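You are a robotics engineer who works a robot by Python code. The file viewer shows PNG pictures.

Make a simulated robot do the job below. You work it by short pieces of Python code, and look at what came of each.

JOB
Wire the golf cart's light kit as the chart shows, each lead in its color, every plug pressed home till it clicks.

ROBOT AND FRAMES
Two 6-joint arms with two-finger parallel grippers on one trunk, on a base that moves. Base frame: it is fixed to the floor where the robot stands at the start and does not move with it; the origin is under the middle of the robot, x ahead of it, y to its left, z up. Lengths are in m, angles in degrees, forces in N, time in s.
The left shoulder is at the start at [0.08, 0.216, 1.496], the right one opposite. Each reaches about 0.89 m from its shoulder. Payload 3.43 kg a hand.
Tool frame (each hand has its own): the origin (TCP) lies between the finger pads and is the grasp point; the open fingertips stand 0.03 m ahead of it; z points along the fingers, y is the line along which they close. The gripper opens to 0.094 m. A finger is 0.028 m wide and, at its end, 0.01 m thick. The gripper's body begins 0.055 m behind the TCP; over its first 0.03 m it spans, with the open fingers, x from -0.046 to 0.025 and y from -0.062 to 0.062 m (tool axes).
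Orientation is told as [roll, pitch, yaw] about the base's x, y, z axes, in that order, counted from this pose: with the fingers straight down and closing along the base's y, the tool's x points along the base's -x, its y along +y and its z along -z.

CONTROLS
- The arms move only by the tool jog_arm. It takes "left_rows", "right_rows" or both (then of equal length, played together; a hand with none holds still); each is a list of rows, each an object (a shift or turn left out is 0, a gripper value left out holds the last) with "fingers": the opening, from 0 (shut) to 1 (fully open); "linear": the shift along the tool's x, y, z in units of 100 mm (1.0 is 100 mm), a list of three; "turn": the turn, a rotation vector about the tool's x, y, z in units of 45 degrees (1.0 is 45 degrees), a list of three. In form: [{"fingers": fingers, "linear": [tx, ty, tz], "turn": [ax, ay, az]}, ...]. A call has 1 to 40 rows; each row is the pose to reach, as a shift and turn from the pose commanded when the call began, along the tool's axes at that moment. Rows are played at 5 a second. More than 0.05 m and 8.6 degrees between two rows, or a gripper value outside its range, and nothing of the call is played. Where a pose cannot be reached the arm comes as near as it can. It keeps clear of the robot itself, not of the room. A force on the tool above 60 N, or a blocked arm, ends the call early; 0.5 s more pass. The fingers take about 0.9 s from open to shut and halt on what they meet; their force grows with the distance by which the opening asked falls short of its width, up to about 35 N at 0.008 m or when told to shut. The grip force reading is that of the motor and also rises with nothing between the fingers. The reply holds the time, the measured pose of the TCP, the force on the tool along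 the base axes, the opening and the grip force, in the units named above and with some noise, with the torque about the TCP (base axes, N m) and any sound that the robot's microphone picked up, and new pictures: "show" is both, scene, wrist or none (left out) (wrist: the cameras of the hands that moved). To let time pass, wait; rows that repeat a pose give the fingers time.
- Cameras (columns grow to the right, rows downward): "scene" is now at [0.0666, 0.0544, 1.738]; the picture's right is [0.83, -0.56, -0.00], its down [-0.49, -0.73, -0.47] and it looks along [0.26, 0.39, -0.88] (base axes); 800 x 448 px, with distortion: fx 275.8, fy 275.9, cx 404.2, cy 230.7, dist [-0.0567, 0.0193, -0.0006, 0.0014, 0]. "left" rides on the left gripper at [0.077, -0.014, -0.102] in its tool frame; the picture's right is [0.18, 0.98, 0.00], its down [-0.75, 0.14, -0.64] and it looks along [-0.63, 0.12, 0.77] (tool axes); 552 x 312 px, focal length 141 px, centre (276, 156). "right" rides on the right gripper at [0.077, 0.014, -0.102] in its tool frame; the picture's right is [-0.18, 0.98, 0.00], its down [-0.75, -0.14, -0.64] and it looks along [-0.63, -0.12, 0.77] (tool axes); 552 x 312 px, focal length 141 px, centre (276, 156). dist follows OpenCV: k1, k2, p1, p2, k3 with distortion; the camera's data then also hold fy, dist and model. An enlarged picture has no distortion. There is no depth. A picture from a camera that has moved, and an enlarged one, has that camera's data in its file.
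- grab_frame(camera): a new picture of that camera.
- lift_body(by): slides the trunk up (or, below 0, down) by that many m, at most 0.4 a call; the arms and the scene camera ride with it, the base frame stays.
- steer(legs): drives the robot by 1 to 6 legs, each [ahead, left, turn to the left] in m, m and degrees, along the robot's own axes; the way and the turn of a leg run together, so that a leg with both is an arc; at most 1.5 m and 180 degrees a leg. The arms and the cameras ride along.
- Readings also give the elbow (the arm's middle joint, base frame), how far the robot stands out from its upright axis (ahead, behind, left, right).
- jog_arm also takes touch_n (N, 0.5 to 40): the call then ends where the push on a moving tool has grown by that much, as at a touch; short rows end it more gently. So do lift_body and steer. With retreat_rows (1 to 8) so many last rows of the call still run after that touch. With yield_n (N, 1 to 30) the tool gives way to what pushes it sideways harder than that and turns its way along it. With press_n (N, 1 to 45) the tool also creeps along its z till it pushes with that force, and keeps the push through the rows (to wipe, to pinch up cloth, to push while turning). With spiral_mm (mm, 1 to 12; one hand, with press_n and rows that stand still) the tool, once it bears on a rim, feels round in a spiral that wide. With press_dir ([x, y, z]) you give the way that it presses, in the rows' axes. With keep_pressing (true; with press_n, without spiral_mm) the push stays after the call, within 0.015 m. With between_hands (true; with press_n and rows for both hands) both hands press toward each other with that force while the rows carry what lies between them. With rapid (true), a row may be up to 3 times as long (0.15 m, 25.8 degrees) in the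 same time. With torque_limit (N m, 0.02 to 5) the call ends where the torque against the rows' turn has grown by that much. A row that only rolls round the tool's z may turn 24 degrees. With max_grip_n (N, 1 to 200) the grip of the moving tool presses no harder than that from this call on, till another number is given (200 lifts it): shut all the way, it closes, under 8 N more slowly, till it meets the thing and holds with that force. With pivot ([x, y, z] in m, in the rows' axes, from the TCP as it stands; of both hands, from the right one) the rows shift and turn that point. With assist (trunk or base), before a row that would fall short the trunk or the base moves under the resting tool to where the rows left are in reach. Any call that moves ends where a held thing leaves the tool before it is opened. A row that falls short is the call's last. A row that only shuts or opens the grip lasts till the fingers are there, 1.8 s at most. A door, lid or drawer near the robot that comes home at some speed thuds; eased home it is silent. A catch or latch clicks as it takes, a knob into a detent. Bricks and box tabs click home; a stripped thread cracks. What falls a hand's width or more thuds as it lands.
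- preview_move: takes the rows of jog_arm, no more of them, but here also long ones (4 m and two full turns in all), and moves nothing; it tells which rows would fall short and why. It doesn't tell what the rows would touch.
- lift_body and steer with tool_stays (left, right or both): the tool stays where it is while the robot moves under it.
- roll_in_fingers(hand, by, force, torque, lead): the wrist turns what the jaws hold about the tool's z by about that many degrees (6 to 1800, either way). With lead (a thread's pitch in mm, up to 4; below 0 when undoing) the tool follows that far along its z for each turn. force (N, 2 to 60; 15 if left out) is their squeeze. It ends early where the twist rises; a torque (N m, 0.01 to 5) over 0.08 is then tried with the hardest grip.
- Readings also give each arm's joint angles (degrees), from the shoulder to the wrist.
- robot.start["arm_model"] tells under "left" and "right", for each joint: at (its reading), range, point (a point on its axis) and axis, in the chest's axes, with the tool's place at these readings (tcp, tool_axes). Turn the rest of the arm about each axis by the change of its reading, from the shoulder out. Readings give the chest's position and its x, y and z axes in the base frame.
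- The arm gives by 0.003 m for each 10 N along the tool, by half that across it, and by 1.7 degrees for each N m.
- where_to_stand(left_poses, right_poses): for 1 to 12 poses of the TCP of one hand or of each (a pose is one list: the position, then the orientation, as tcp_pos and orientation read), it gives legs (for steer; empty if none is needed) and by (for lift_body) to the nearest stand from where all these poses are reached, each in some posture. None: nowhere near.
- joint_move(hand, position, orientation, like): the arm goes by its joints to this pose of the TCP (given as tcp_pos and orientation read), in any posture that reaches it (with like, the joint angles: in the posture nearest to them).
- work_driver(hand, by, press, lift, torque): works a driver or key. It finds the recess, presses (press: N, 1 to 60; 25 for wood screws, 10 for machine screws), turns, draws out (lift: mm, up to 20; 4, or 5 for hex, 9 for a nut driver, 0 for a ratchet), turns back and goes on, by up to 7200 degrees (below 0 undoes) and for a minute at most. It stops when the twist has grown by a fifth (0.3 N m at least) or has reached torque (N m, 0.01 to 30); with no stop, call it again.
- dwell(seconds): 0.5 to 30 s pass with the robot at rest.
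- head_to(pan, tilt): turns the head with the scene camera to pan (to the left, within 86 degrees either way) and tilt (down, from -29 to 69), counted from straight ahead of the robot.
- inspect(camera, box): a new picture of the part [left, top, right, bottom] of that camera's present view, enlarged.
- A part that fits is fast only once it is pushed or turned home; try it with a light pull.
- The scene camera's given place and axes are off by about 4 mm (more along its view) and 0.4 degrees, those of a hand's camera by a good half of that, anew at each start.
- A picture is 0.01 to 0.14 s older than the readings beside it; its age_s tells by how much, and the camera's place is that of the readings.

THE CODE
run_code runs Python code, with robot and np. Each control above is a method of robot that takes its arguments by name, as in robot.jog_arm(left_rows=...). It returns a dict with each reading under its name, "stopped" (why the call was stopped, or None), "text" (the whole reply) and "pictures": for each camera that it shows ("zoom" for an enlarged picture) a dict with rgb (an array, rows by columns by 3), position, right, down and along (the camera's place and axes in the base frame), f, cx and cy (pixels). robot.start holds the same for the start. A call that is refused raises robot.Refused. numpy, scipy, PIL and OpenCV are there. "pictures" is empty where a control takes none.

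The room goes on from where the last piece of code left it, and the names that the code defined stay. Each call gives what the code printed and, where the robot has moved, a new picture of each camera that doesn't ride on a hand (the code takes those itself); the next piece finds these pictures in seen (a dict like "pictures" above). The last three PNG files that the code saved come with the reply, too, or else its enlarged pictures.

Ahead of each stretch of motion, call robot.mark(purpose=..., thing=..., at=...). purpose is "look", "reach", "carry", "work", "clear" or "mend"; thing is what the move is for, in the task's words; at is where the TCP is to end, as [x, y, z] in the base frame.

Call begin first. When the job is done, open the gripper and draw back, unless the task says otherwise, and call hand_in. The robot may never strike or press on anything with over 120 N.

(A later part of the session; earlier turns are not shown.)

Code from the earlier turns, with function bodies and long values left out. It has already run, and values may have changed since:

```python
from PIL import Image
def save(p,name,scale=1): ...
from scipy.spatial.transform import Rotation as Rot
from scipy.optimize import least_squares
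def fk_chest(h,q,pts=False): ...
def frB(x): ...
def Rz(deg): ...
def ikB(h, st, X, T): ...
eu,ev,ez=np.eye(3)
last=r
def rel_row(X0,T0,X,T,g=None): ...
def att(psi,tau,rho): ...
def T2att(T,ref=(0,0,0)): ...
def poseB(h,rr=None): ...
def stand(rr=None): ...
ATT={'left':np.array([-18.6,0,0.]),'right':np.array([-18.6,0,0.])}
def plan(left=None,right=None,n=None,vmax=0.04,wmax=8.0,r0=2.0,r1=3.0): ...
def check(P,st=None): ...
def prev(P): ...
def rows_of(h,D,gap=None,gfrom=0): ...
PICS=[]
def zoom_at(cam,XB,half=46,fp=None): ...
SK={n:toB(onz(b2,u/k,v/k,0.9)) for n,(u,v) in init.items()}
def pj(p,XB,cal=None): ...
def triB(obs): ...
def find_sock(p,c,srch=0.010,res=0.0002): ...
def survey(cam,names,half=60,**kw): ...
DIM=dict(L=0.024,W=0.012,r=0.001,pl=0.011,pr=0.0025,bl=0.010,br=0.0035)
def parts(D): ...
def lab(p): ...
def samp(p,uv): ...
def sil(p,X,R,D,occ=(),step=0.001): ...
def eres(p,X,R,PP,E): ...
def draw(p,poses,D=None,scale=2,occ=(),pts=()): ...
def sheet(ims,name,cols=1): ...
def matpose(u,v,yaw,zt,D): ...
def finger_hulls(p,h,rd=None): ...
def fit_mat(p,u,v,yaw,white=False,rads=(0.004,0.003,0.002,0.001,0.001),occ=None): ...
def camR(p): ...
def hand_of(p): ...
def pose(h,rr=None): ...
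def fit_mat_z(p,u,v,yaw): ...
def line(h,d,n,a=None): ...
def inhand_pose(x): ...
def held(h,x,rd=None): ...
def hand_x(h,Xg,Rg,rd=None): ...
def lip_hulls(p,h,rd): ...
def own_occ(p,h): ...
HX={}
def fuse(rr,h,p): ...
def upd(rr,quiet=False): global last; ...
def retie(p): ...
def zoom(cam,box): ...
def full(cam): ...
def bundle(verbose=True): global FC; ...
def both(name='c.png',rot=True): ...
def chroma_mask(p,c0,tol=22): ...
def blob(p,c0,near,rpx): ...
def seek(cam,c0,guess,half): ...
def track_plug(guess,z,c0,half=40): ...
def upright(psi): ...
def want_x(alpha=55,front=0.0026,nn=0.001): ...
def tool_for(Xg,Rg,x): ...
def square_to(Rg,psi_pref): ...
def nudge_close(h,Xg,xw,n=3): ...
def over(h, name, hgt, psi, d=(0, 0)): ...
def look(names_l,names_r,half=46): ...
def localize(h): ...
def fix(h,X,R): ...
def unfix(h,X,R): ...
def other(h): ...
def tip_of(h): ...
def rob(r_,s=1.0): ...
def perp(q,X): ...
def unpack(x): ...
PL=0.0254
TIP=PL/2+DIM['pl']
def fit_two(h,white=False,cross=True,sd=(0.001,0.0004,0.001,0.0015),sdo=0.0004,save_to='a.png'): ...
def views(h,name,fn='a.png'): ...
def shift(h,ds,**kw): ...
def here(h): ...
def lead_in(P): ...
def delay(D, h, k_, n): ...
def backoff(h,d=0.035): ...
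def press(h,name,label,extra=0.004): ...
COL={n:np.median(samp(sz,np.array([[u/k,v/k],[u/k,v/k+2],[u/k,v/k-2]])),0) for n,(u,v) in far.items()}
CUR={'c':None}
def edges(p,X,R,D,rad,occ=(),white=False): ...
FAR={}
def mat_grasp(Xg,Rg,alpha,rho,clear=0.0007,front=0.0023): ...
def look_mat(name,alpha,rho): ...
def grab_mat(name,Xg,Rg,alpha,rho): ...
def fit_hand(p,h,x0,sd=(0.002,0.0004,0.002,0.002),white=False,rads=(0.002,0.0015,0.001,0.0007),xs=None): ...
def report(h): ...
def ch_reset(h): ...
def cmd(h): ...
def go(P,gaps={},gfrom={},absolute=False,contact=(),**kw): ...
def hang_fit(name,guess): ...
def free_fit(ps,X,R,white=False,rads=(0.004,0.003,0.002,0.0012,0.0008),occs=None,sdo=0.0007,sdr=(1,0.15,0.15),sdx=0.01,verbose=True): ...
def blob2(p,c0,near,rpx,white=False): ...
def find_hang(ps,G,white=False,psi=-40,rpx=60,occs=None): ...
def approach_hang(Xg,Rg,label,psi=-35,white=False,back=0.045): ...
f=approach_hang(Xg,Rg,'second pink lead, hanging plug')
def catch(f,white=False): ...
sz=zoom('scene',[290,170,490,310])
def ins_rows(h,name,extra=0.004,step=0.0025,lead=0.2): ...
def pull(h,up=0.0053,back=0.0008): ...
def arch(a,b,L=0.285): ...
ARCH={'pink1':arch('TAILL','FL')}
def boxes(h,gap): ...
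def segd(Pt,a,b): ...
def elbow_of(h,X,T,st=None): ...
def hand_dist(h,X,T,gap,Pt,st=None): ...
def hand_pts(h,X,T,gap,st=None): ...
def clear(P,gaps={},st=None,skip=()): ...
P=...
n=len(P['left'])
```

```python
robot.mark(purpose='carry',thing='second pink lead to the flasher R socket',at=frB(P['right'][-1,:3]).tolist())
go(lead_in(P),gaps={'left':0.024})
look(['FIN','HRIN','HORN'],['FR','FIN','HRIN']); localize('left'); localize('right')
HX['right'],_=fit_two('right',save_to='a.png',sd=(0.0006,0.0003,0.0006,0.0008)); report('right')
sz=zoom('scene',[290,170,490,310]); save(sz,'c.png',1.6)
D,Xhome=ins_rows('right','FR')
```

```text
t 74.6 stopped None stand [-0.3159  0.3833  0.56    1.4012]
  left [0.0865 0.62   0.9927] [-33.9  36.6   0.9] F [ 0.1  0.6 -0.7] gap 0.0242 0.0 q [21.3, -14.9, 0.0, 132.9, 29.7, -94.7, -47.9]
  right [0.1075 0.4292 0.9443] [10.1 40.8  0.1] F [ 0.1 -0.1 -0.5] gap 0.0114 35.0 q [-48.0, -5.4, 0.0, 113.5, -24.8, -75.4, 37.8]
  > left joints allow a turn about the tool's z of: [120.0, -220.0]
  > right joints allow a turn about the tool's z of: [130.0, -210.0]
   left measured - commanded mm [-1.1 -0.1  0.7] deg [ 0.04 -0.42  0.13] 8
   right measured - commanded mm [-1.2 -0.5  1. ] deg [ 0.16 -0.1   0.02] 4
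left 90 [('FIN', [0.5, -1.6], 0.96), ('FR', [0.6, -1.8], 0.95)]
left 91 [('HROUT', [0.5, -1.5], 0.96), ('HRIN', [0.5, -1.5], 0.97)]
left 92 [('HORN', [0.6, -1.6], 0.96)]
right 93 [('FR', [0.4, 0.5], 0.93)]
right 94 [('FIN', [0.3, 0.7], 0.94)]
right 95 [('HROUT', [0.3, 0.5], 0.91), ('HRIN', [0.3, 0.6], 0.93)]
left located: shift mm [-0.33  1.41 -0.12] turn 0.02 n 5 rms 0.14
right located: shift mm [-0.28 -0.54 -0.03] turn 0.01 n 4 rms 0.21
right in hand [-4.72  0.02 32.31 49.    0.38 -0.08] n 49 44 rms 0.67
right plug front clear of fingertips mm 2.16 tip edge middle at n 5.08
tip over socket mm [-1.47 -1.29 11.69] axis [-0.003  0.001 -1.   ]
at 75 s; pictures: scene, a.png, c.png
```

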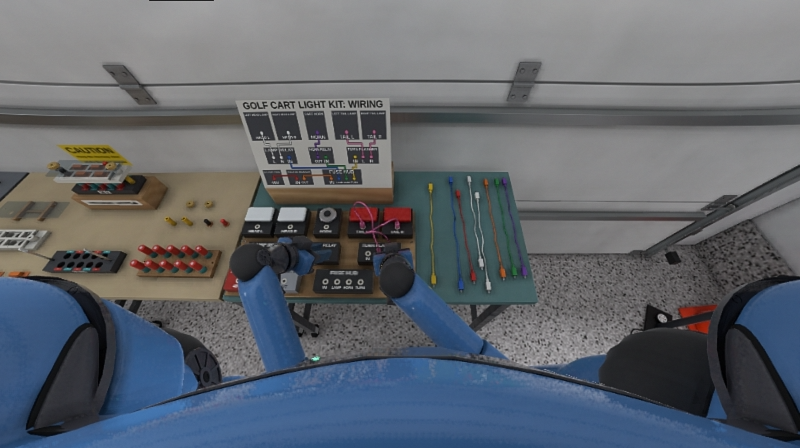

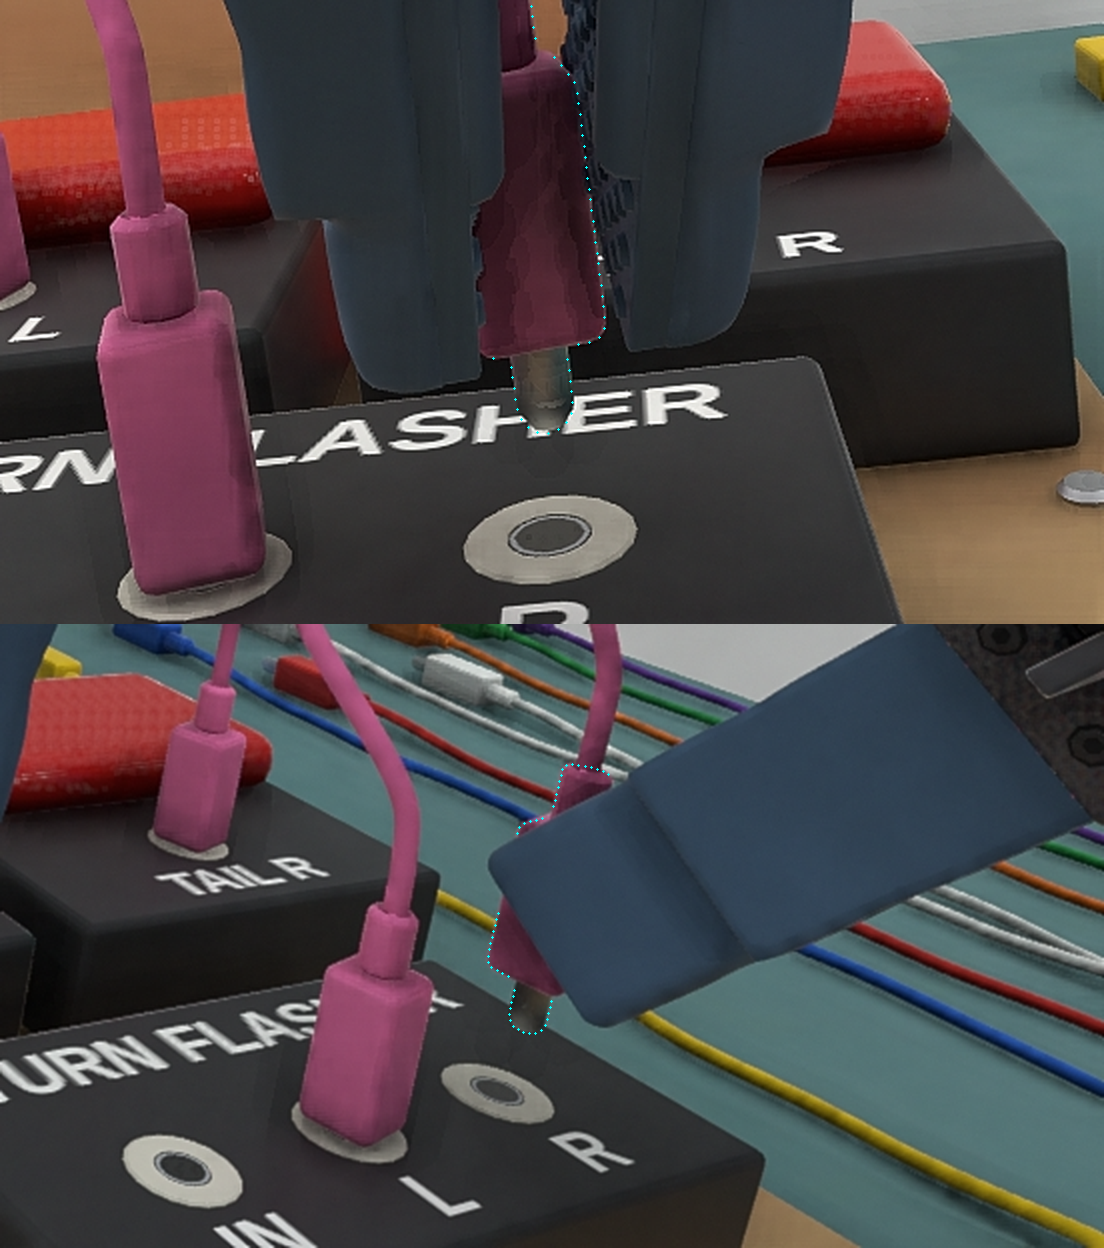

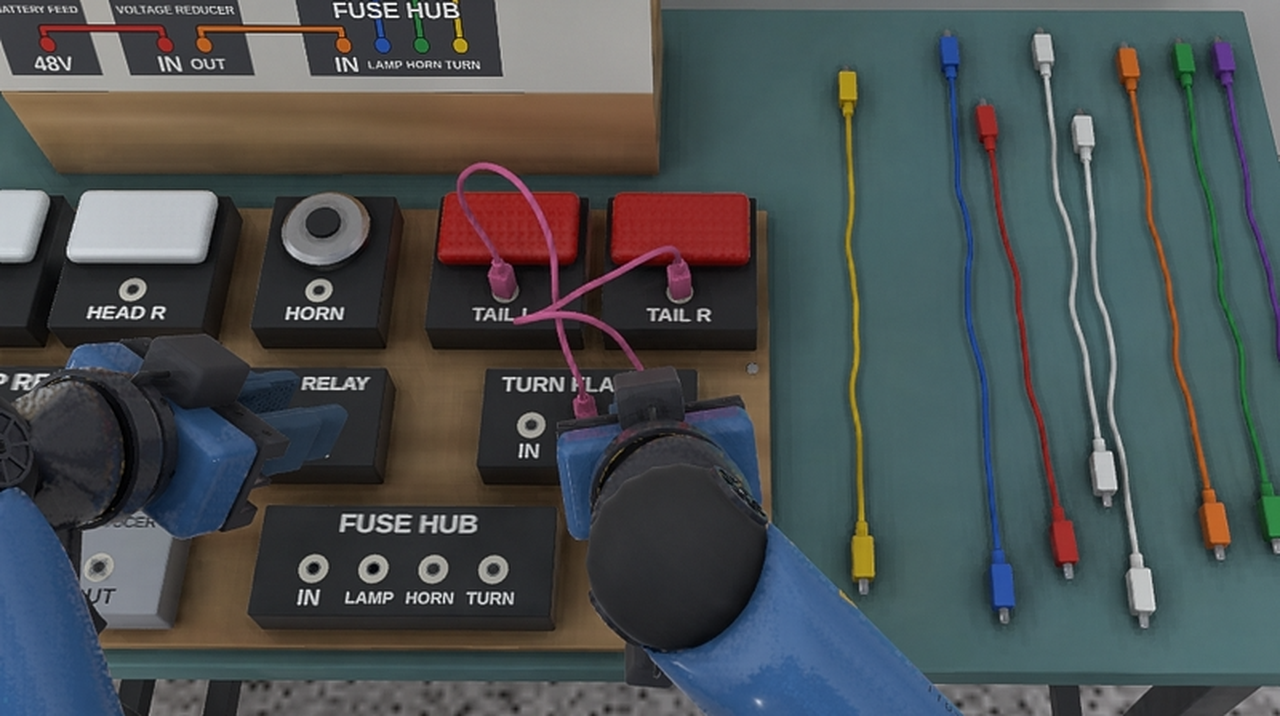

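```python
press('right','FR','pink plug into the flasher R socket')
views('right','FR')
```

```text
tip over socket mm [-1.47 -1.29 11.69] axis [-0.003  0.001 -1.   ]
t 76.9 stopped None stand [-0.3171  0.3832  0.5491  1.401 ]
  left [0.085  0.6199 0.9923] [-33.9  36.6   0.9] F [ 0.7 -0.2 -0.4] gap 0.0242 0.0 q [21.2, -14.9, 0.0, 132.9, 29.5, -94.7, -47.8]
  right [0.1079 0.4309 0.9227] [ 9.7 41.4 -0.4] F [ 0.3 -1.9 10.7] gap 0.0114 35.6 q [-48.4, -5.7, 0.0, 109.6, -26.2, -71.5, 39.9]
  > right joints allow a turn about the tool's z of: [130.0, -210.0]
  > heard: snap
   right measured - commanded mm [-2.8 -0.1  5.1] deg [ 0.01 -0.57  0.06] 5
from home mm [-0.93  0.41  0.03]
t 77.8 stopped None stand [-0.3151  0.3838  0.5672  1.4008]
  left [0.0864 0.6208 0.9931] [-34.   36.5   0.8] F [ 0.2  0.  -0.7] gap 0.0242 0.0 q [21.2, -14.9, 0.0, 133.0, 29.5, -94.8, -47.8]
  right [0.1094 0.4312 0.9228] [ 9.7 40.5 -0.6] F [ 0.3  0.9 -4.1] gap 0.0114 34.9 q [-48.1, -5.4, 0.0, 109.9, -25.3, -72.6, 39.1]
  > right joints allow a turn about the tool's z of: [130.0, -210.0]
   right measured - commanded mm [-0.6  0.3 -1.6] deg [-0.31  0.34  0.23] 6
after pull, from home mm [0.53 0.73 0.17]
at 78 s; pictures: scene, a.png
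```

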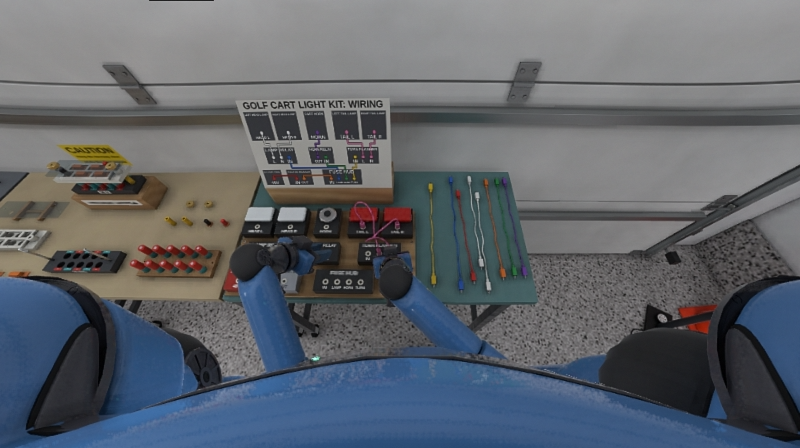

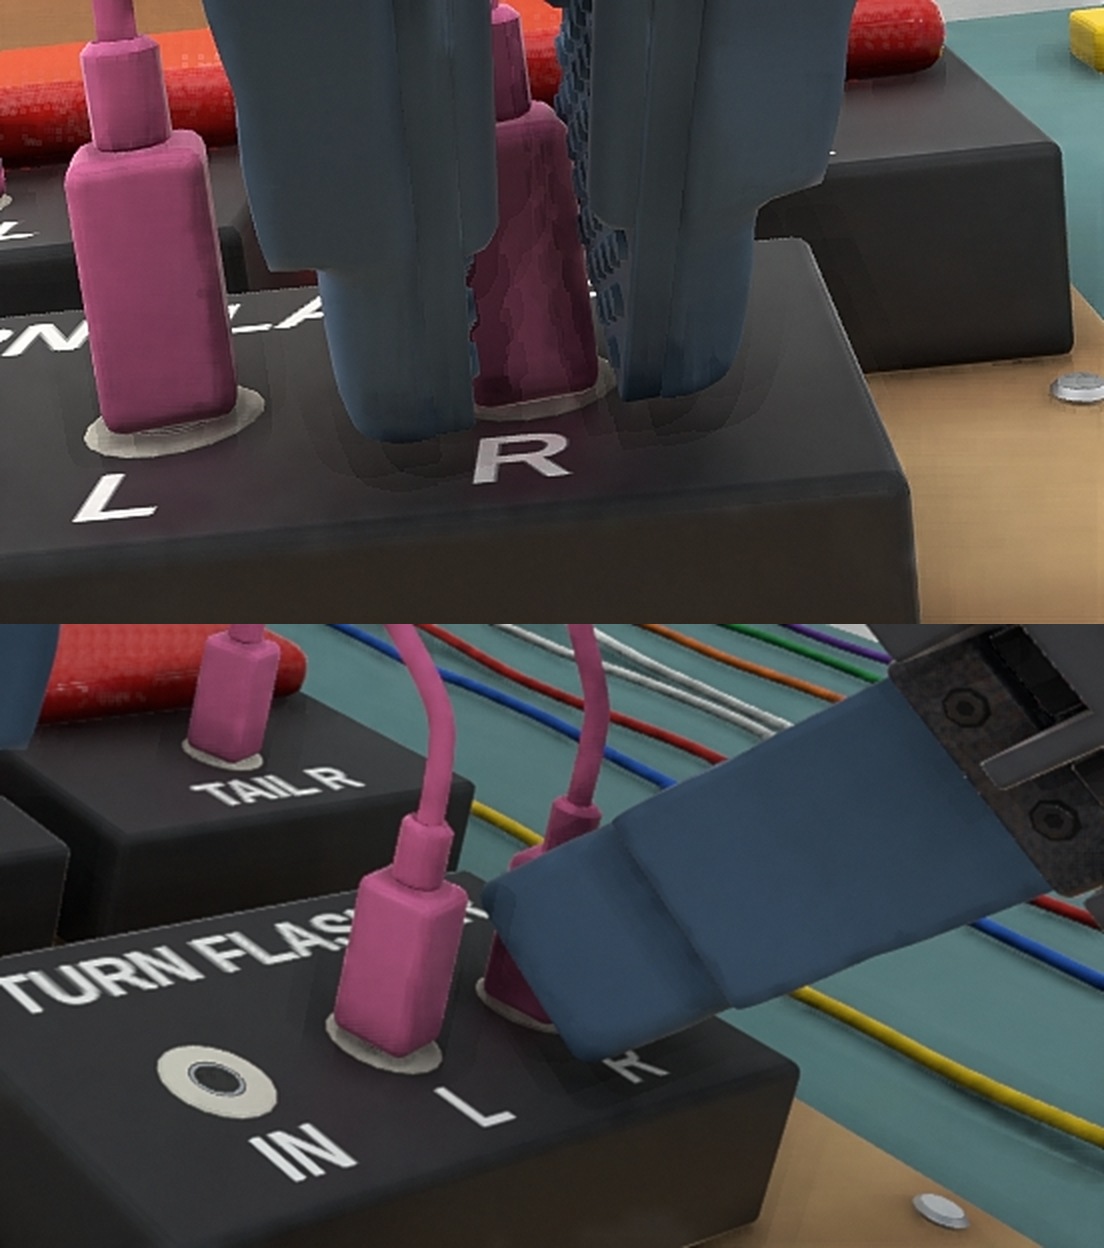

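```python
def seat(name,cams,c0,psi0=0,white=False):
    CUR_=CUR['c']; CUR['c']=c0; S=SK[name]; ims=[]; out=[]
    for cam in cams:
        p=zoom_at(cam,S+[0,0,0.014],46 if cam!='scene' else 34); occ=finger_hulls(p,'left')+finger_hulls(p,'right')
        loc=(lambda X,R:unfix(cam,X,R)); PP=parts(DIM); best=None
        for ps_ in ([psi0] if psi0 is not None else (-30,0,30)):
            x=np.array([0,ps_/1000,0.,0,0])
            def un(x):
                R=Rot.from_rotvec([x[3]*10,x[4]*10,0]).as_matrix()@upright(x[1]*1000); X,R=loc(S+ez*x[0]-R[:,0]*PL/2,R); return X+perp(p,X)[:,0]*x[2],R
            for rad in (0.002,0.0015,0.001,0.0007):
                E=[e for e in edges(p,*un(x),DIM,rad,occ,white) if e[0]!=1]
                so=least_squares(lambda x:np.r_[rob(eres(p,*un(x),PP,E)/0.8),x[2]/0.0005,x[3:]/0.002,x[0]/0.003],x,x_scale=1e-3,max_nfev=12); x=so.x
            c=np.mean(np.abs(so.fun))/len(E)**0.5
            if best is None or c<best[0]: best=(c,x,un(x),len(E))
        x=best[1]; print(name,cam,'gap mm',round(x[0]*1000,2),'face',round(x[1]*1000,1),'side',round(x[2]*1000,2),'tilt',np.round(np.degrees(x[3:]*10),1),'n',best[3])
        ims.append(draw(p,[best[2]],scale=552/p['rgb'].shape[1],occ=occ).rotate(0 if cam=='scene' else 180))
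    CUR['c']=CUR_; return ims
look(['FIN','HRIN','HORN'],['FIN','HRIN']); localize('left'); localize('right')
ims=seat('FL',['left','right'],COL['pink2'],12)+seat('TAILR',['left'],COL['pink2'],18)+seat('TAILL',['right'],COL['pink2'],-18)
sheet(ims,'a.png',2)
```

```text
left 101 [('FIN', [0.4, -1.3], 0.96)]
left 102 [('HROUT', [0.4, -0.9], 0.96), ('HRIN', [0.4, -1.0], 0.97)]
left 103 [('HORN', [0.6, -1.0], 0.96)]
right 104 [('FIN', [0.1, 0.8], 0.93)]
right 105 [('HRIN', [-0.3, -0.1], 0.91)]
left located: shift mm [-0.02  0.81 -0.34] turn 0.02 n 4 rms 0.11
right located: shift mm [-0.15 -0.67  0.08] turn 0.0 n 2 rms 0.34
FL left gap mm 1.34 face 12.5 side 0.02 tilt [-0.  1.] n 77
FL right gap mm 1.28 face 12.6 side 0.17 tilt [0.4 0.5] n 46
TAILR left gap mm 0.71 face 15.7 side -0.09 tilt [-0.1 -0.6] n 54
TAILL right gap mm 0.32 face -12.1 side 0.16 tilt [-0.2 -0.4] n 68
at 78 s; pictures: a.png
```

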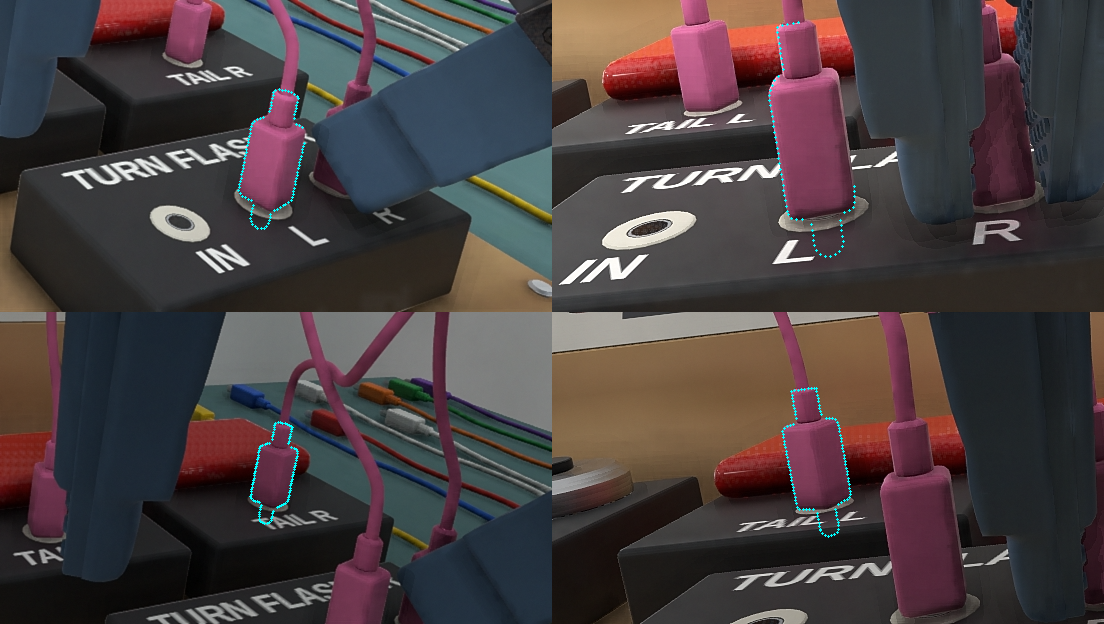

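```python
CUR['c']=COL['pink2']
xr,_=fit_two('right',save_to='a.png',sd=(0.0006,0.0003,0.0006,0.0008),cross=False)
X,R=fix('right',*held('right',xr)); print('FR front face over socket mm',np.round((X+R[:,0]*PL/2-SK['FR'])*1000,2))
# stored own-camera view of FL just after its pull
def gap_from(p,h,x0,ref,name):
    f=[find_sock(p,SK[n],0.004) for n in ref]; x=fit_hand(p,h,x0,sd=(0.0005,0.0003,0.0005,0.0005)); X,R=held(h,x,p['rd']); F=X+R[:,0]*PL/2
    uv=[pj(p,a[0]) for a in f]; Sx=[SK[n] for n in ref]
    so=least_squares(lambda d:np.r_[np.concatenate([pj(p,s+d)-u for s,u in zip(Sx,uv)])/0.5,d/0.001,(F-SK[name]-d)[:2]/0.0002],np.zeros(3),x_scale=1e-3)
    print(name,'t',p['t'],'gap mm',np.round((F-SK[name]-so.x)*1000,2))
p=[p for p in PICS if p['t']==44.3 and p['cam']=='right'][0]; gap_from(p,'right',np.array([-6.36,0.02,31.82,55.3])/1000,['FIN','FR'],'FL')
```

```text
right in hand [-4.8   0.09 32.19 48.81  0.    0.  ] n 37 0 rms 0.78
FR front face over socket mm [0.31 0.47 0.2 ]
in hand [-6.44  0.07 31.78 55.27] from [-6.36  0.02 31.82 55.3 ] n 39 rms 0.79
FL t 44.3 gap mm [0.18 0.09 1.16]
at 78 s; pictures: a.png
```

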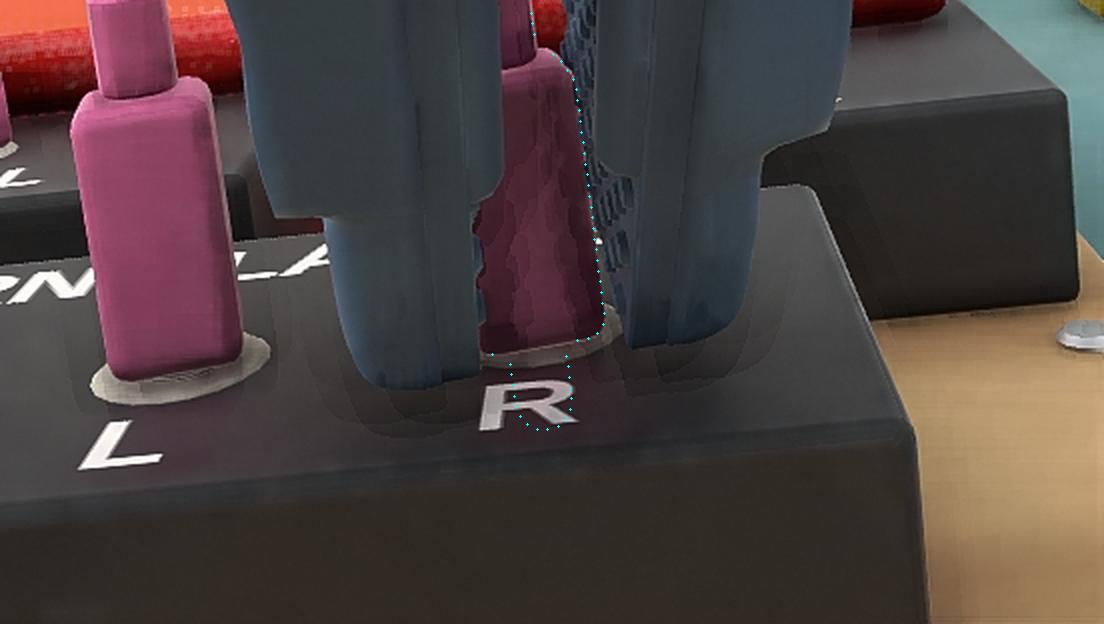

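```python
xw=want_x(49.3,0.004,0.003); Rg=upright(12.5); Xg=SK['FL']+ez*(0.0013+PL/2)
Xp,Tp=tool_for(Xg,Rg,xw); ap=T2att(Tp,(12,41,0)); X=here('right'); n_=Rg[:,2]
Xc,_=cmd('right'); off=X[:3]-Xc; print('measured - commanded',off)
P=plan(right=[(X[:3]+n_*0.022+ez*0.006,X[3:]),(Xp+n_*0.024+ez*0.005+off,ap),(Xp+off,ap)],vmax=0.013,r0=1,r1=2); check(P)
robot.mark(purpose='mend',thing='pink plug in the flasher L socket, pressed fully home',at=frB(Xp).tolist())
go(lead_in(P),gaps={'right':0.021})
look(['FIN','HRIN'],['FIN','HRIN']); localize('left'); localize('right')
X,T=fix('right',*poseB('right')); print('plug in tool mm',np.round(T.T@(Xg-X)*1000,1),'wanted',np.round(xw[:3]*1000,1))
views('right','FL')
```

```text
measured - commanded [-0.0006  0.0003 -0.0016]
right 8 rows; margin 34.2 max step 1.9 end [-51.  -2.   0. 106. -25. -72.  40.]
t 80.9 stopped None stand [-0.3154  0.3838  0.56    1.4009]
  left [0.0862 0.6207 0.993 ] [-34.   36.5   0.8] F [-0.3 -0.1 -1.2] gap 0.0242 0.1 q [21.2, -14.9, 0.0, 133.0, 29.5, -94.7, -47.8]
  right [0.1109 0.462  0.9261] [12.1 40.9 -0. ] F [-0.5 -0.3 -0.2] gap 0.0212 0.0 q [-50.8, -2.2, 0.0, 106.8, -25.8, -72.5, 39.9]
  > right joints allow a turn about the tool's z of: [130.0, -210.0]
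   right measured - commanded mm [-0.  -1.   0.2] deg [-0.23  0.12 -0.12] 7
left 111 [('FIN', [0.4, -1.3], 0.96)]
left 112 [('HROUT', [0.4, -0.9], 0.96), ('HRIN', [0.4, -1.0], 0.97)]
right 113 [('FIN', [2.0, 0.6], 0.92)]
right 114 [('HROUT', [1.9, 1.1], 0.9), ('HRIN', [1.9, 1.0], 0.91)]
left located: shift mm [ 0.01  0.81 -0.34] turn 0.01 n 3 rms 0.05
right located: shift mm [-1.15 -0.16 -0.3 ] turn 0.01 n 3 rms 0.22
plug in tool mm [-2.9  1.4 33.2] wanted [-2.   0.  32.3]
at 81 s; pictures: scene, a.png
```

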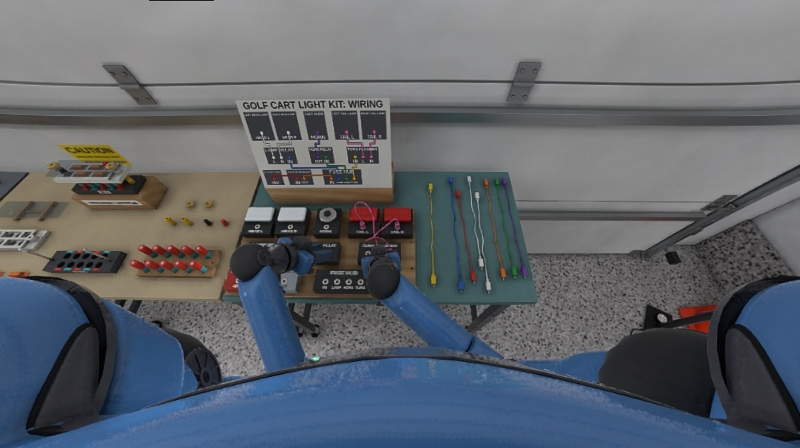

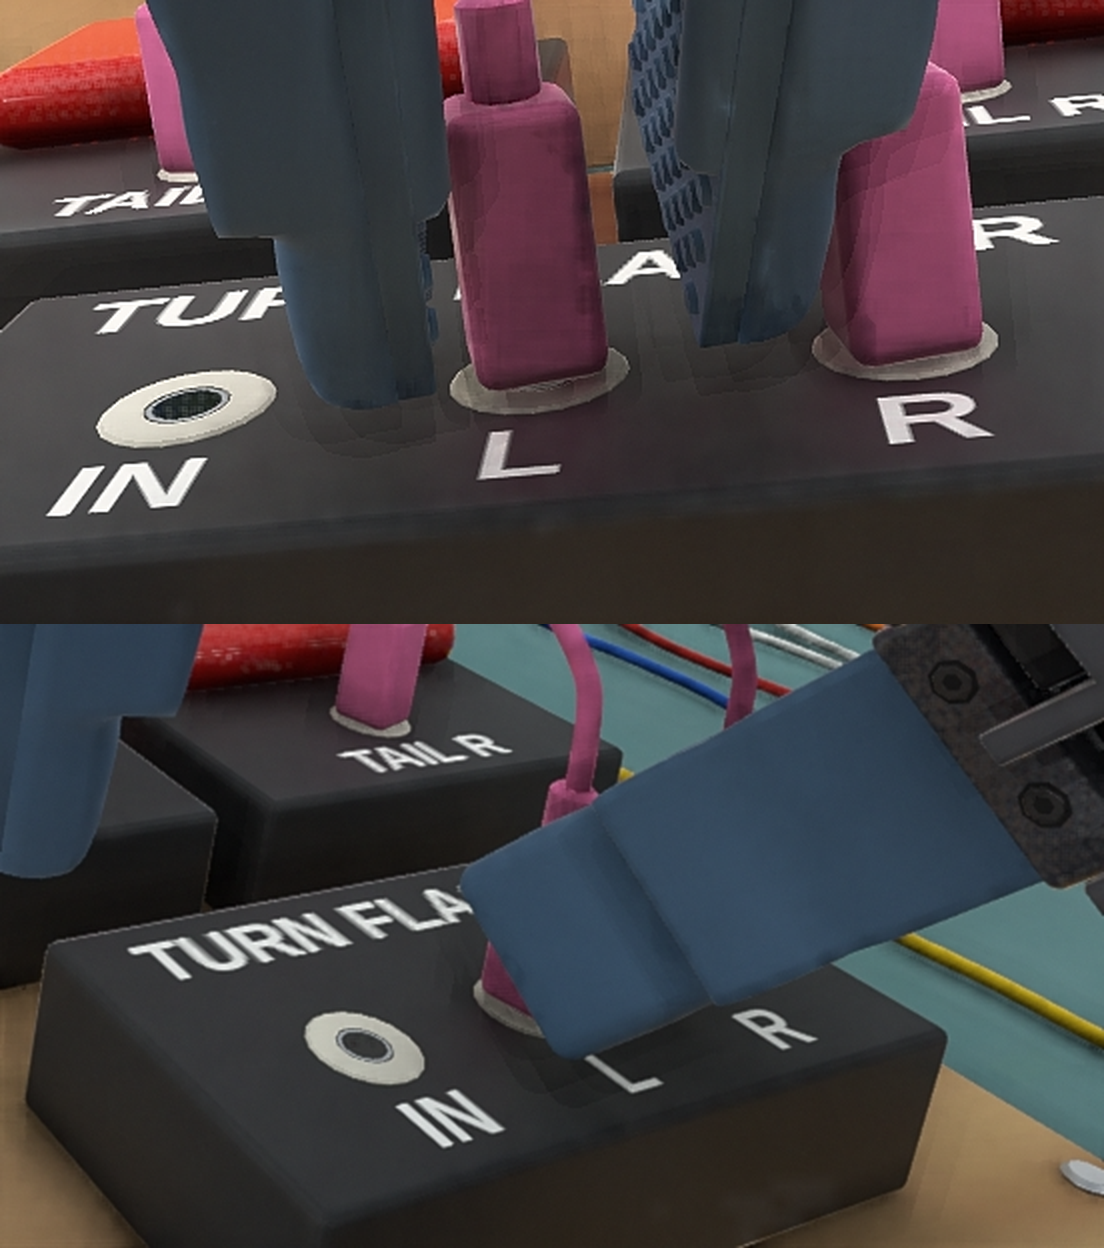

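```python
X0=here('right'); d=T@np.array([-0.0005,0.0011,0.0005])
go({'right':np.array([X0+np.r_[d,0,0,0]]*2)},gaps={'right':0.0})
robot.mark(purpose='work',thing='pink plug in the flasher L socket, pressed fully home',at=frB(X0[:3]-ez*0.001).tolist())
shift('right',[-ez*z-n_*z*0.15 for z in (0.002,0.004,0.006,0.008,0.008)],touch_n=22)
look([],['FIN','HRIN']); localize('right'); HX['right']=xw.copy()
xr,_=fit_two('right',save_to='a.png',sd=(0.001,0.0003,0.001,0.0008),cross=False); HX['right']=xr
X,R=fix('right',*held('right',xr)); print('FL front face over socket mm',np.round((X+R[:,0]*PL/2-SK['FL'])*1000,2))
```

```text
t 81.8 stopped None stand [-0.3153  0.3839  0.5672  1.4009]
  left [0.0863 0.6207 0.993 ] [-34.   36.5   0.8] F [-0.2  0.9  0.9] gap 0.0242 0.1 q [21.2, -14.9, 0.0, 133.0, 29.5, -94.7, -47.8]
  right [0.1111 0.463  0.927 ] [12.2 40.9  0.1] F [-0.1  0.4  0.1] gap 0.0114 35.1 q [-50.8, -2.0, 0.0, 106.6, -25.7, -72.5, 39.8]
  > right joints allow a turn about the tool's z of: [130.0, -210.0]
   right measured - commanded mm [-0.3 -1.1  1. ] deg [-0.14  0.1  -0.1 ] 8
t 83.0 stopped None stand [-0.3172  0.383   0.5545  1.4013]
  left [0.0846 0.6198 0.9927] [-33.7  36.6   1.1] F [0.8 0.5 0.4] gap 0.0242 0.0 q [21.2, -14.9, 0.0, 132.9, 29.5, -94.6, -47.8]
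  right [0.1107 0.4634 0.9252] [12.2 41.6  0. ] F [-5.7 -2.7 14.5] gap 0.0114 35.1 q [-50.9, -2.0, 0.0, 106.1, -26.3, -71.6, 40.3]
  > right joints allow a turn about the tool's z of: [130.0, -210.0]
   right measured - commanded mm [-1.9 -1.   7.2] deg [ 0.   -0.6  -0.06] 9
right 117 [('FIN', [1.2, 0.6], 0.92)]
right 118 [('HROUT', [1.3, 1.5], 0.9), ('HRIN', [1.2, 1.3], 0.91)]
right located: shift mm [-0.35 -0.26 -0.32] turn 0.01 n 3 rms 0.12
right in hand [-1.68  0.22 32.34 49.43  0.    0.  ] n 35 0 rms 0.7
FL front face over socket mm [-0.11 -0.07  0.52]
at 83 s; pictures: scene, a.png
```

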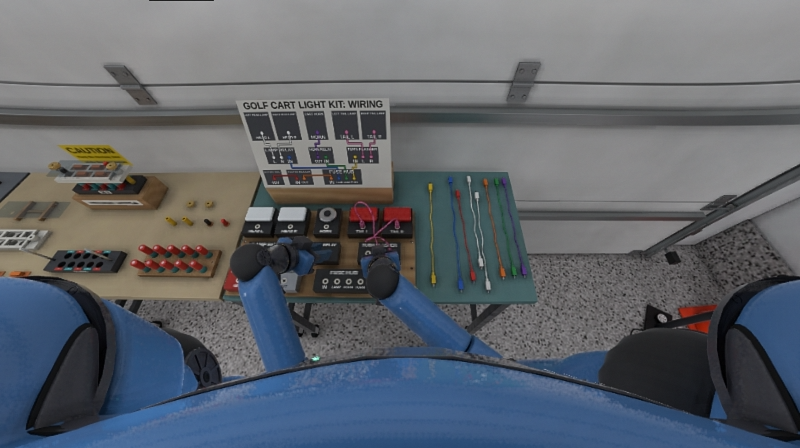

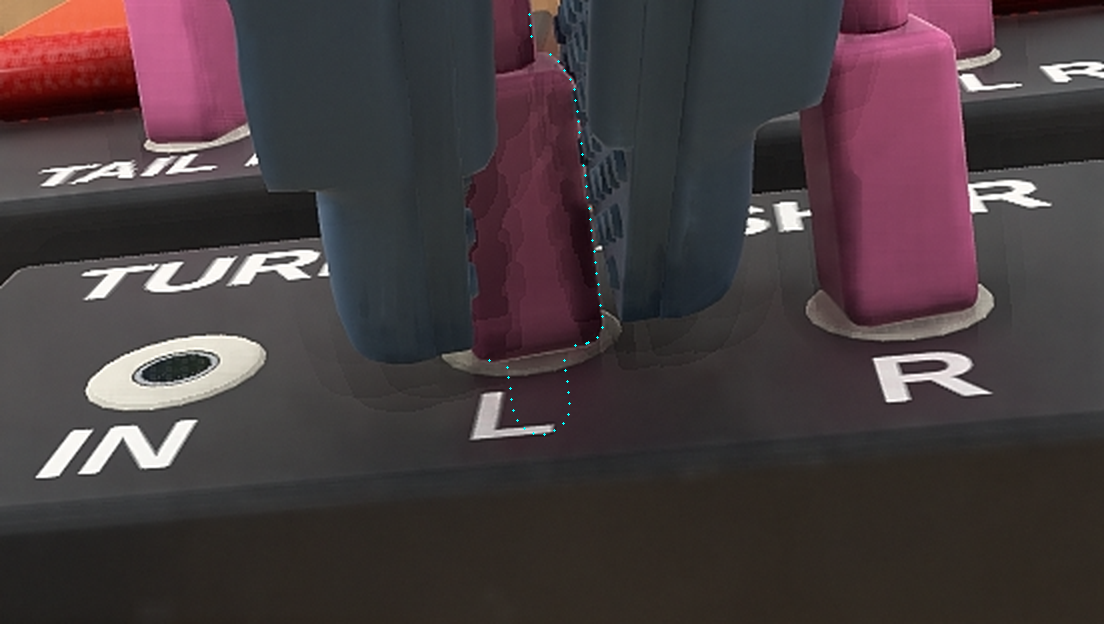

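```python
def cmd_off(h):
    return poseB(h)[0]-cmd(h)[0]
def from_cmd(P):
    # make the rows count from the commanded pose, so that a loaded start leaves no error
    return P
_rows_of=rows_of
REF={}
def rows_of(h,D,gap=None,gfrom=0):
    X0,T0=REF[h] if h in REF else poseB(h); rows=[]; pv=np.zeros(3)
    for i,d in enumerate(D):
        row=rel_row(X0,T0,d[:3],att(*d[3:]),None if gap is None or i<gfrom else np.clip(gap/0.094,0,1))
        w=np.array(row['turn']); n=np.linalg.norm(w)
        if n>1:
            w2=w*(n-8)/n
            if np.linalg.norm(w2-pv)<np.linalg.norm(w-pv): w=w2
        pv=w; row['turn']=w.tolist(); rows.append(row)
    return rows
def goabs(P,release=None,gap=None,gaps=None,gfrom=None,**kw):
    # rows in absolute terms; release: that hand first stands unloaded, opens, then all go on
    gaps=dict(gaps or {}); gfrom=dict(gfrom or {})
    for h in P: REF[h]=cmd(h)
    try:
        if release:
            lead={h:(np.repeat(here(h)[None],2,0) if h==release else np.repeat(np.r_[REF[h][0],T2att(REF[h][1],ATT[h])][None],2,0)) for h in P}
            P={h:np.r_[lead[h],D] for h,D in P.items()}; gaps[release]=gap; gfrom[release]=1
        return go(P,gaps=gaps,gfrom=gfrom,**kw)
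    finally: REF.clear()
def twist(hold,dthL,psiR,phi,alpha=55):
    T=att(*hold); c,R=inhand_pose([0,0,0,alpha/1000]); Rp=T@R; e=-Rp[:,0]; ph=np.degrees(np.arctan2(e[1],e[0]))
    ph=hold[0]+(ph-hold[0]+180)%360-180
    ax=np.cross(e,ez); n=Rot.from_rotvec(ax/np.linalg.norm(ax)*np.arccos(e[2])).apply(Rp[:,2]); th=np.degrees(np.arctan2(-n[1],-n[0]))
    th=hold[0]-hold[2]*0.7+(th-hold[0]+hold[2]*0.7+180)%360-180
    return round(dthL+(psiR-th)-2*(phi-ph)),round(ph),round(th)
print('lead 1',twist((25,68,-105),22.5,12,31.5),'lead 2',twist((25,68,-105),64,10,-11.5,49))
for hold in [(75,68,100),(75,60,70),(90,60,60),(100,55,45)]: print(hold,twist(hold,20,10,-10),[np.round(q) for q in ikB('right',stand(),np.array([0.2,0.22,1.24]),att(*hold)) if q[5]<0])
ARCH['pink1']=arch('TAILL','FL')+np.outer(np.clip(arch('TAILL','FL')[:,2]-0.925,0,1),[0.15,0.1,0])
ARCH['pink2']=arch('TAILR','FR'); w=np.clip(ARCH['pink2'][:,2]-0.925,0,1); ARCH['pink2']=ARCH['pink2']+np.outer(w**2/0.12,[-0.25,0.7,-0.3])
name='purple'; CUR['c']=COL[name]; AL=55; RHO=180
Xp,ap=mat_grasp(*FAR[name],AL,RHO); print(Xp,ap)
P=plan(right=[backoff('right',0.03),((0.09,0.30,1.01),(10,42,35)),((0.34,0.05,0.99),(0,AL,160)),(Xp+[0,0,0.022],ap)],vmax=0.04,wmax=8.3)
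check(P); clear(P,{'right':0.021}); prev(P)
```

```text
lead 1 (208, 171, 105) lead 2 (327, 165, 101)
(75, 68, 100) (-89, -70, 0) [array([  19.,   25.,    0.,  118.,   79., -110.,   60.])]
(75, 60, 70) (-100, -64, 23) [array([  18.,   28.,    0.,  119.,   74., -116.,   32.])]
(90, 60, 60) (-94, -49, 46) [array([  17.,   33.,    0.,  109.,   82., -123.,   15.])]
(100, 55, 45) (-91, -37, 67) [array([  14.,   37.,    0.,  104.,   82., -131.,   -5.])]
[0.4207 0.0274 0.8794] [  0.2056  55.     180.    ]
right 28 rows; margin 9.2 max step 11.0 end [ 17.  27.   0.  56.  26. -32. 148.]
   right to pink1 3 mm tips row 0 | end 368 forearm
   right to pink2 8 mm tips row 1 | end 337 forearm
   hands apart 69 mm fingers row 0
every row is in reach
at 83 s; pictures: scene
```

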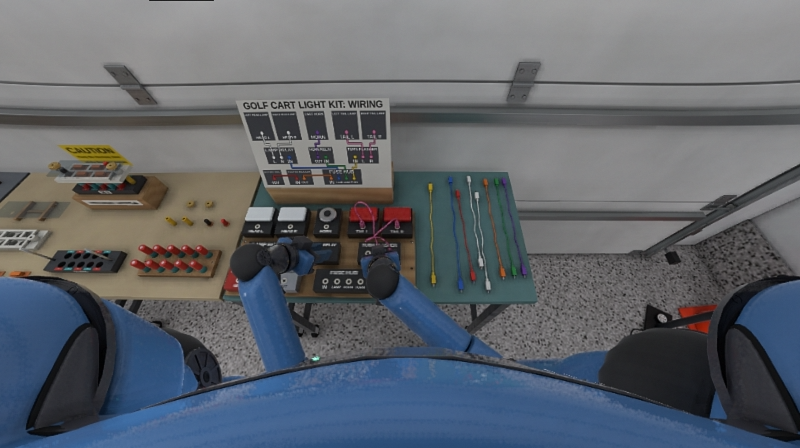

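```python
P=plan(right=[backoff('right',0.048),((0.08,0.30,1.01),(10,42,35)),((0.34,0.05,0.99),(0,AL,160)),(Xp+[0,0,0.022],ap)],vmax=0.04,wmax=8.3)
check(P); clear(P,{'right':0.021})
robot.mark(purpose='reach',thing='purple lead, far plug',at=frB(Xp).tolist())
goabs(P,release='right',gap=0.021)
Xg,Rg=look_mat(name,AL,RHO)
sz=zoom('scene',[290,170,490,310]); draw(sz,[],pts=np.r_[ARCH['pink1'][::2],ARCH['pink2'][::2]],scale=1.6).save('b.png')
```

```text
right 28 rows; margin 8.1 max step 11.1 end [ 17.  27.   0.  56.  26. -32. 148.]
   right to pink1 3 mm tips row 0 | end 368 forearm
   right to pink2 8 mm fingers row 0 | end 337 forearm
   hands apart 69 mm fingers row 0
t 89.6 stopped None stand [-0.315   0.3826  0.56    1.4   ]
  left [0.0865 0.621  0.9924] [-33.8  36.5   0.9] F [-0.1 -0.4  0.3] gap 0.0242 0.1 q [21.2, -14.9, 0.0, 133.0, 29.5, -94.7, -47.8]
  right [0.4218 0.0268 0.9011] [  0.3  54.8 180.2] F [ 0.9  1.1 -0.2] gap 0.0213 0.1 q [16.9, 26.7, 0.0, 56.7, 26.0, -32.4, 147.9]
  > right joints allow a turn about the tool's z of: [20.0, -320.0]
   right measured - commanded mm [ 0.9 -0.5  0. ] deg [0.11 0.19 0.01] 10
plug [0.4437 0.028  0.2385] n 98 rms 0.52
at 90 s; pictures: scene, a.png, b.png
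```

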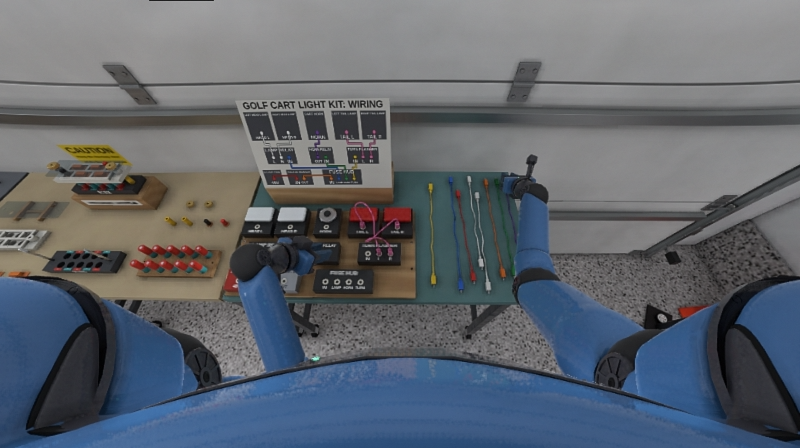

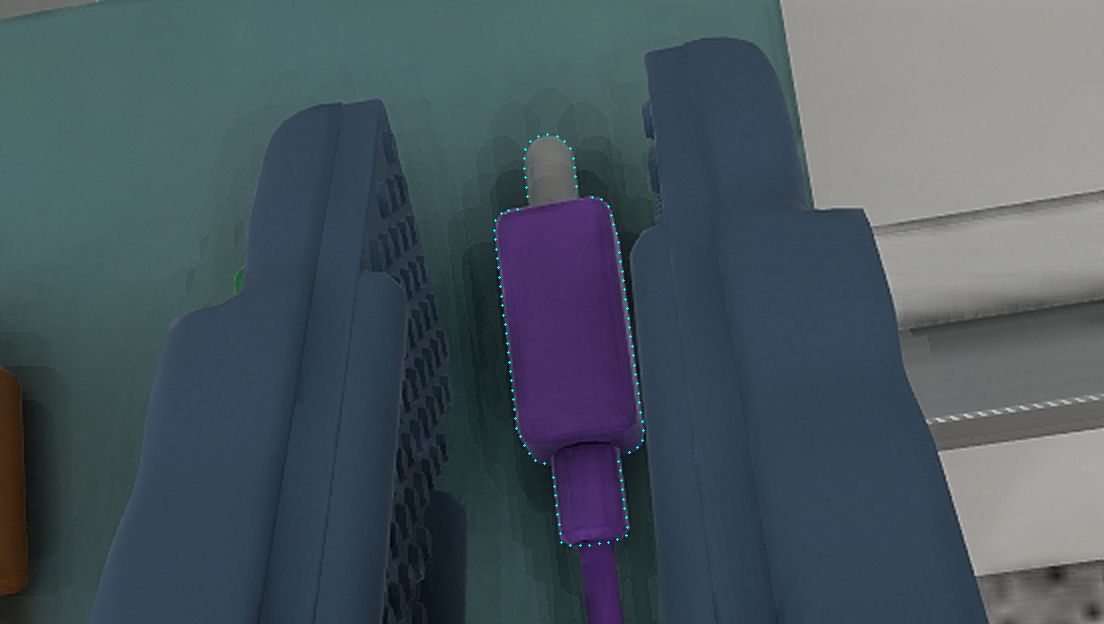

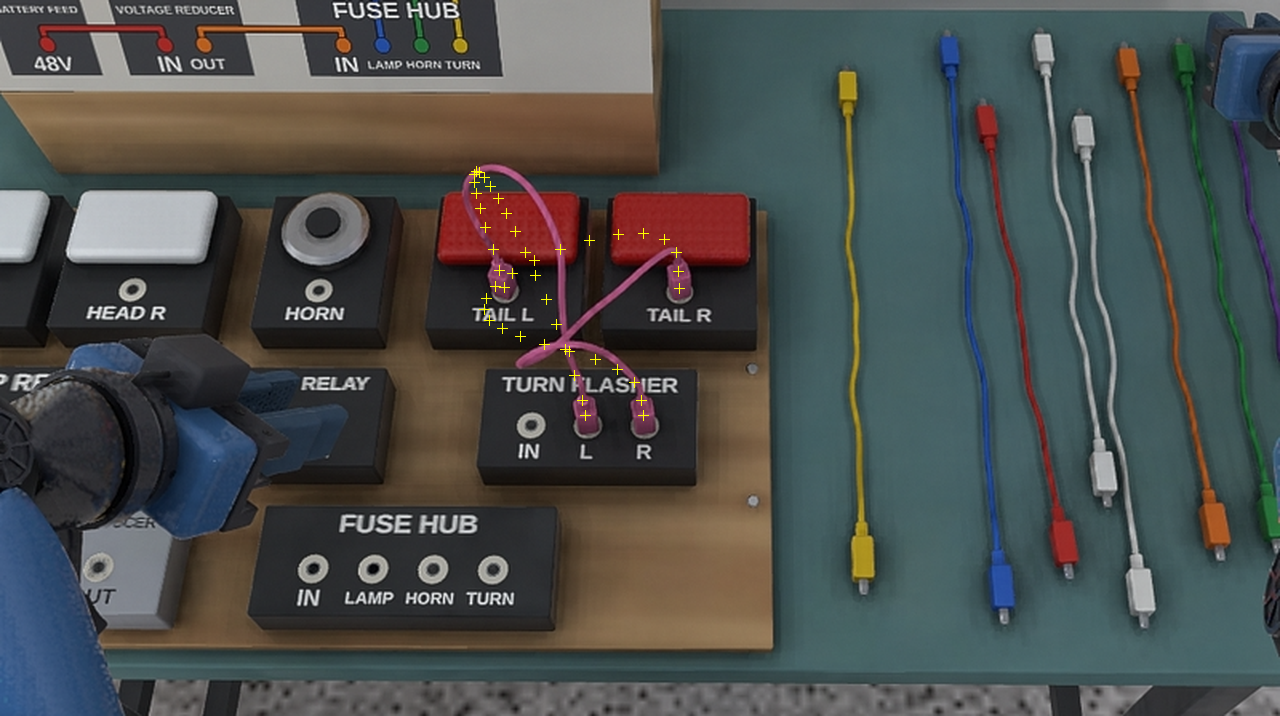

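```python
grab_mat(name,Xg,Rg,AL,RHO)
pl_=zoom_at('left',[0.16,0.47,0.96],110); Image.fromarray(pl_['rgb']).resize((1104,624),Image.LANCZOS).rotate(180).save('b.png')
```

```text
t 91.1 stopped None stand [-0.315   0.3826  0.56    1.4   ]
  left [0.0865 0.621  0.9924] [-33.8  36.5   0.9] F [-0.4 -0.5 -0.3] gap 0.0242 0.1 q [21.2, -14.9, 0.0, 133.0, 29.5, -94.7, -47.8]
  right [0.4206 0.0283 0.8783] [  0.4  55.3 180.1] F [-0.8  0.5  0.6] gap 0.0213 0.1 q [16.8, 27.9, 0.0, 50.2, 30.7, -27.3, 142.7]
  > right joints allow a turn about the tool's z of: [30.0, -310.0]
   right measured - commanded mm [-0.2 -0.1 -0.9] deg [ 0.18 -0.09  0.06] 11
off mm [-1.   0.4 -1.1]
t 91.9 stopped None stand [-0.3152  0.3826  0.5545  1.4   ]
  left [0.0864 0.6209 0.9925] [-33.8  36.5   1. ] F [-0.7  0.5  0.3] gap 0.0242 0.0 q [21.2, -14.9, 0.0, 133.0, 29.5, -94.7, -47.8]
  right [0.4206 0.028  0.8783] [  0.3  55.3 180.1] F [-0.5 -0.8  0.4] gap 0.0113 35.1 q [16.8, 27.9, 0.0, 50.1, 30.7, -27.3, 142.6]
  > right joints allow a turn about the tool's z of: [30.0, -310.0]
   right measured - commanded mm [-0.2 -0.4 -0.8] deg [ 0.13 -0.08  0.01] 12
in hand [-5.59 -0.07 31.97 55.02] from [-4.99  0.   31.63 55.3 ] n 43 rms 0.75
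right plug front clear of fingertips mm 3.09 tip edge middle at n 5.71
at 92 s; pictures: scene, a.png, b.png
```

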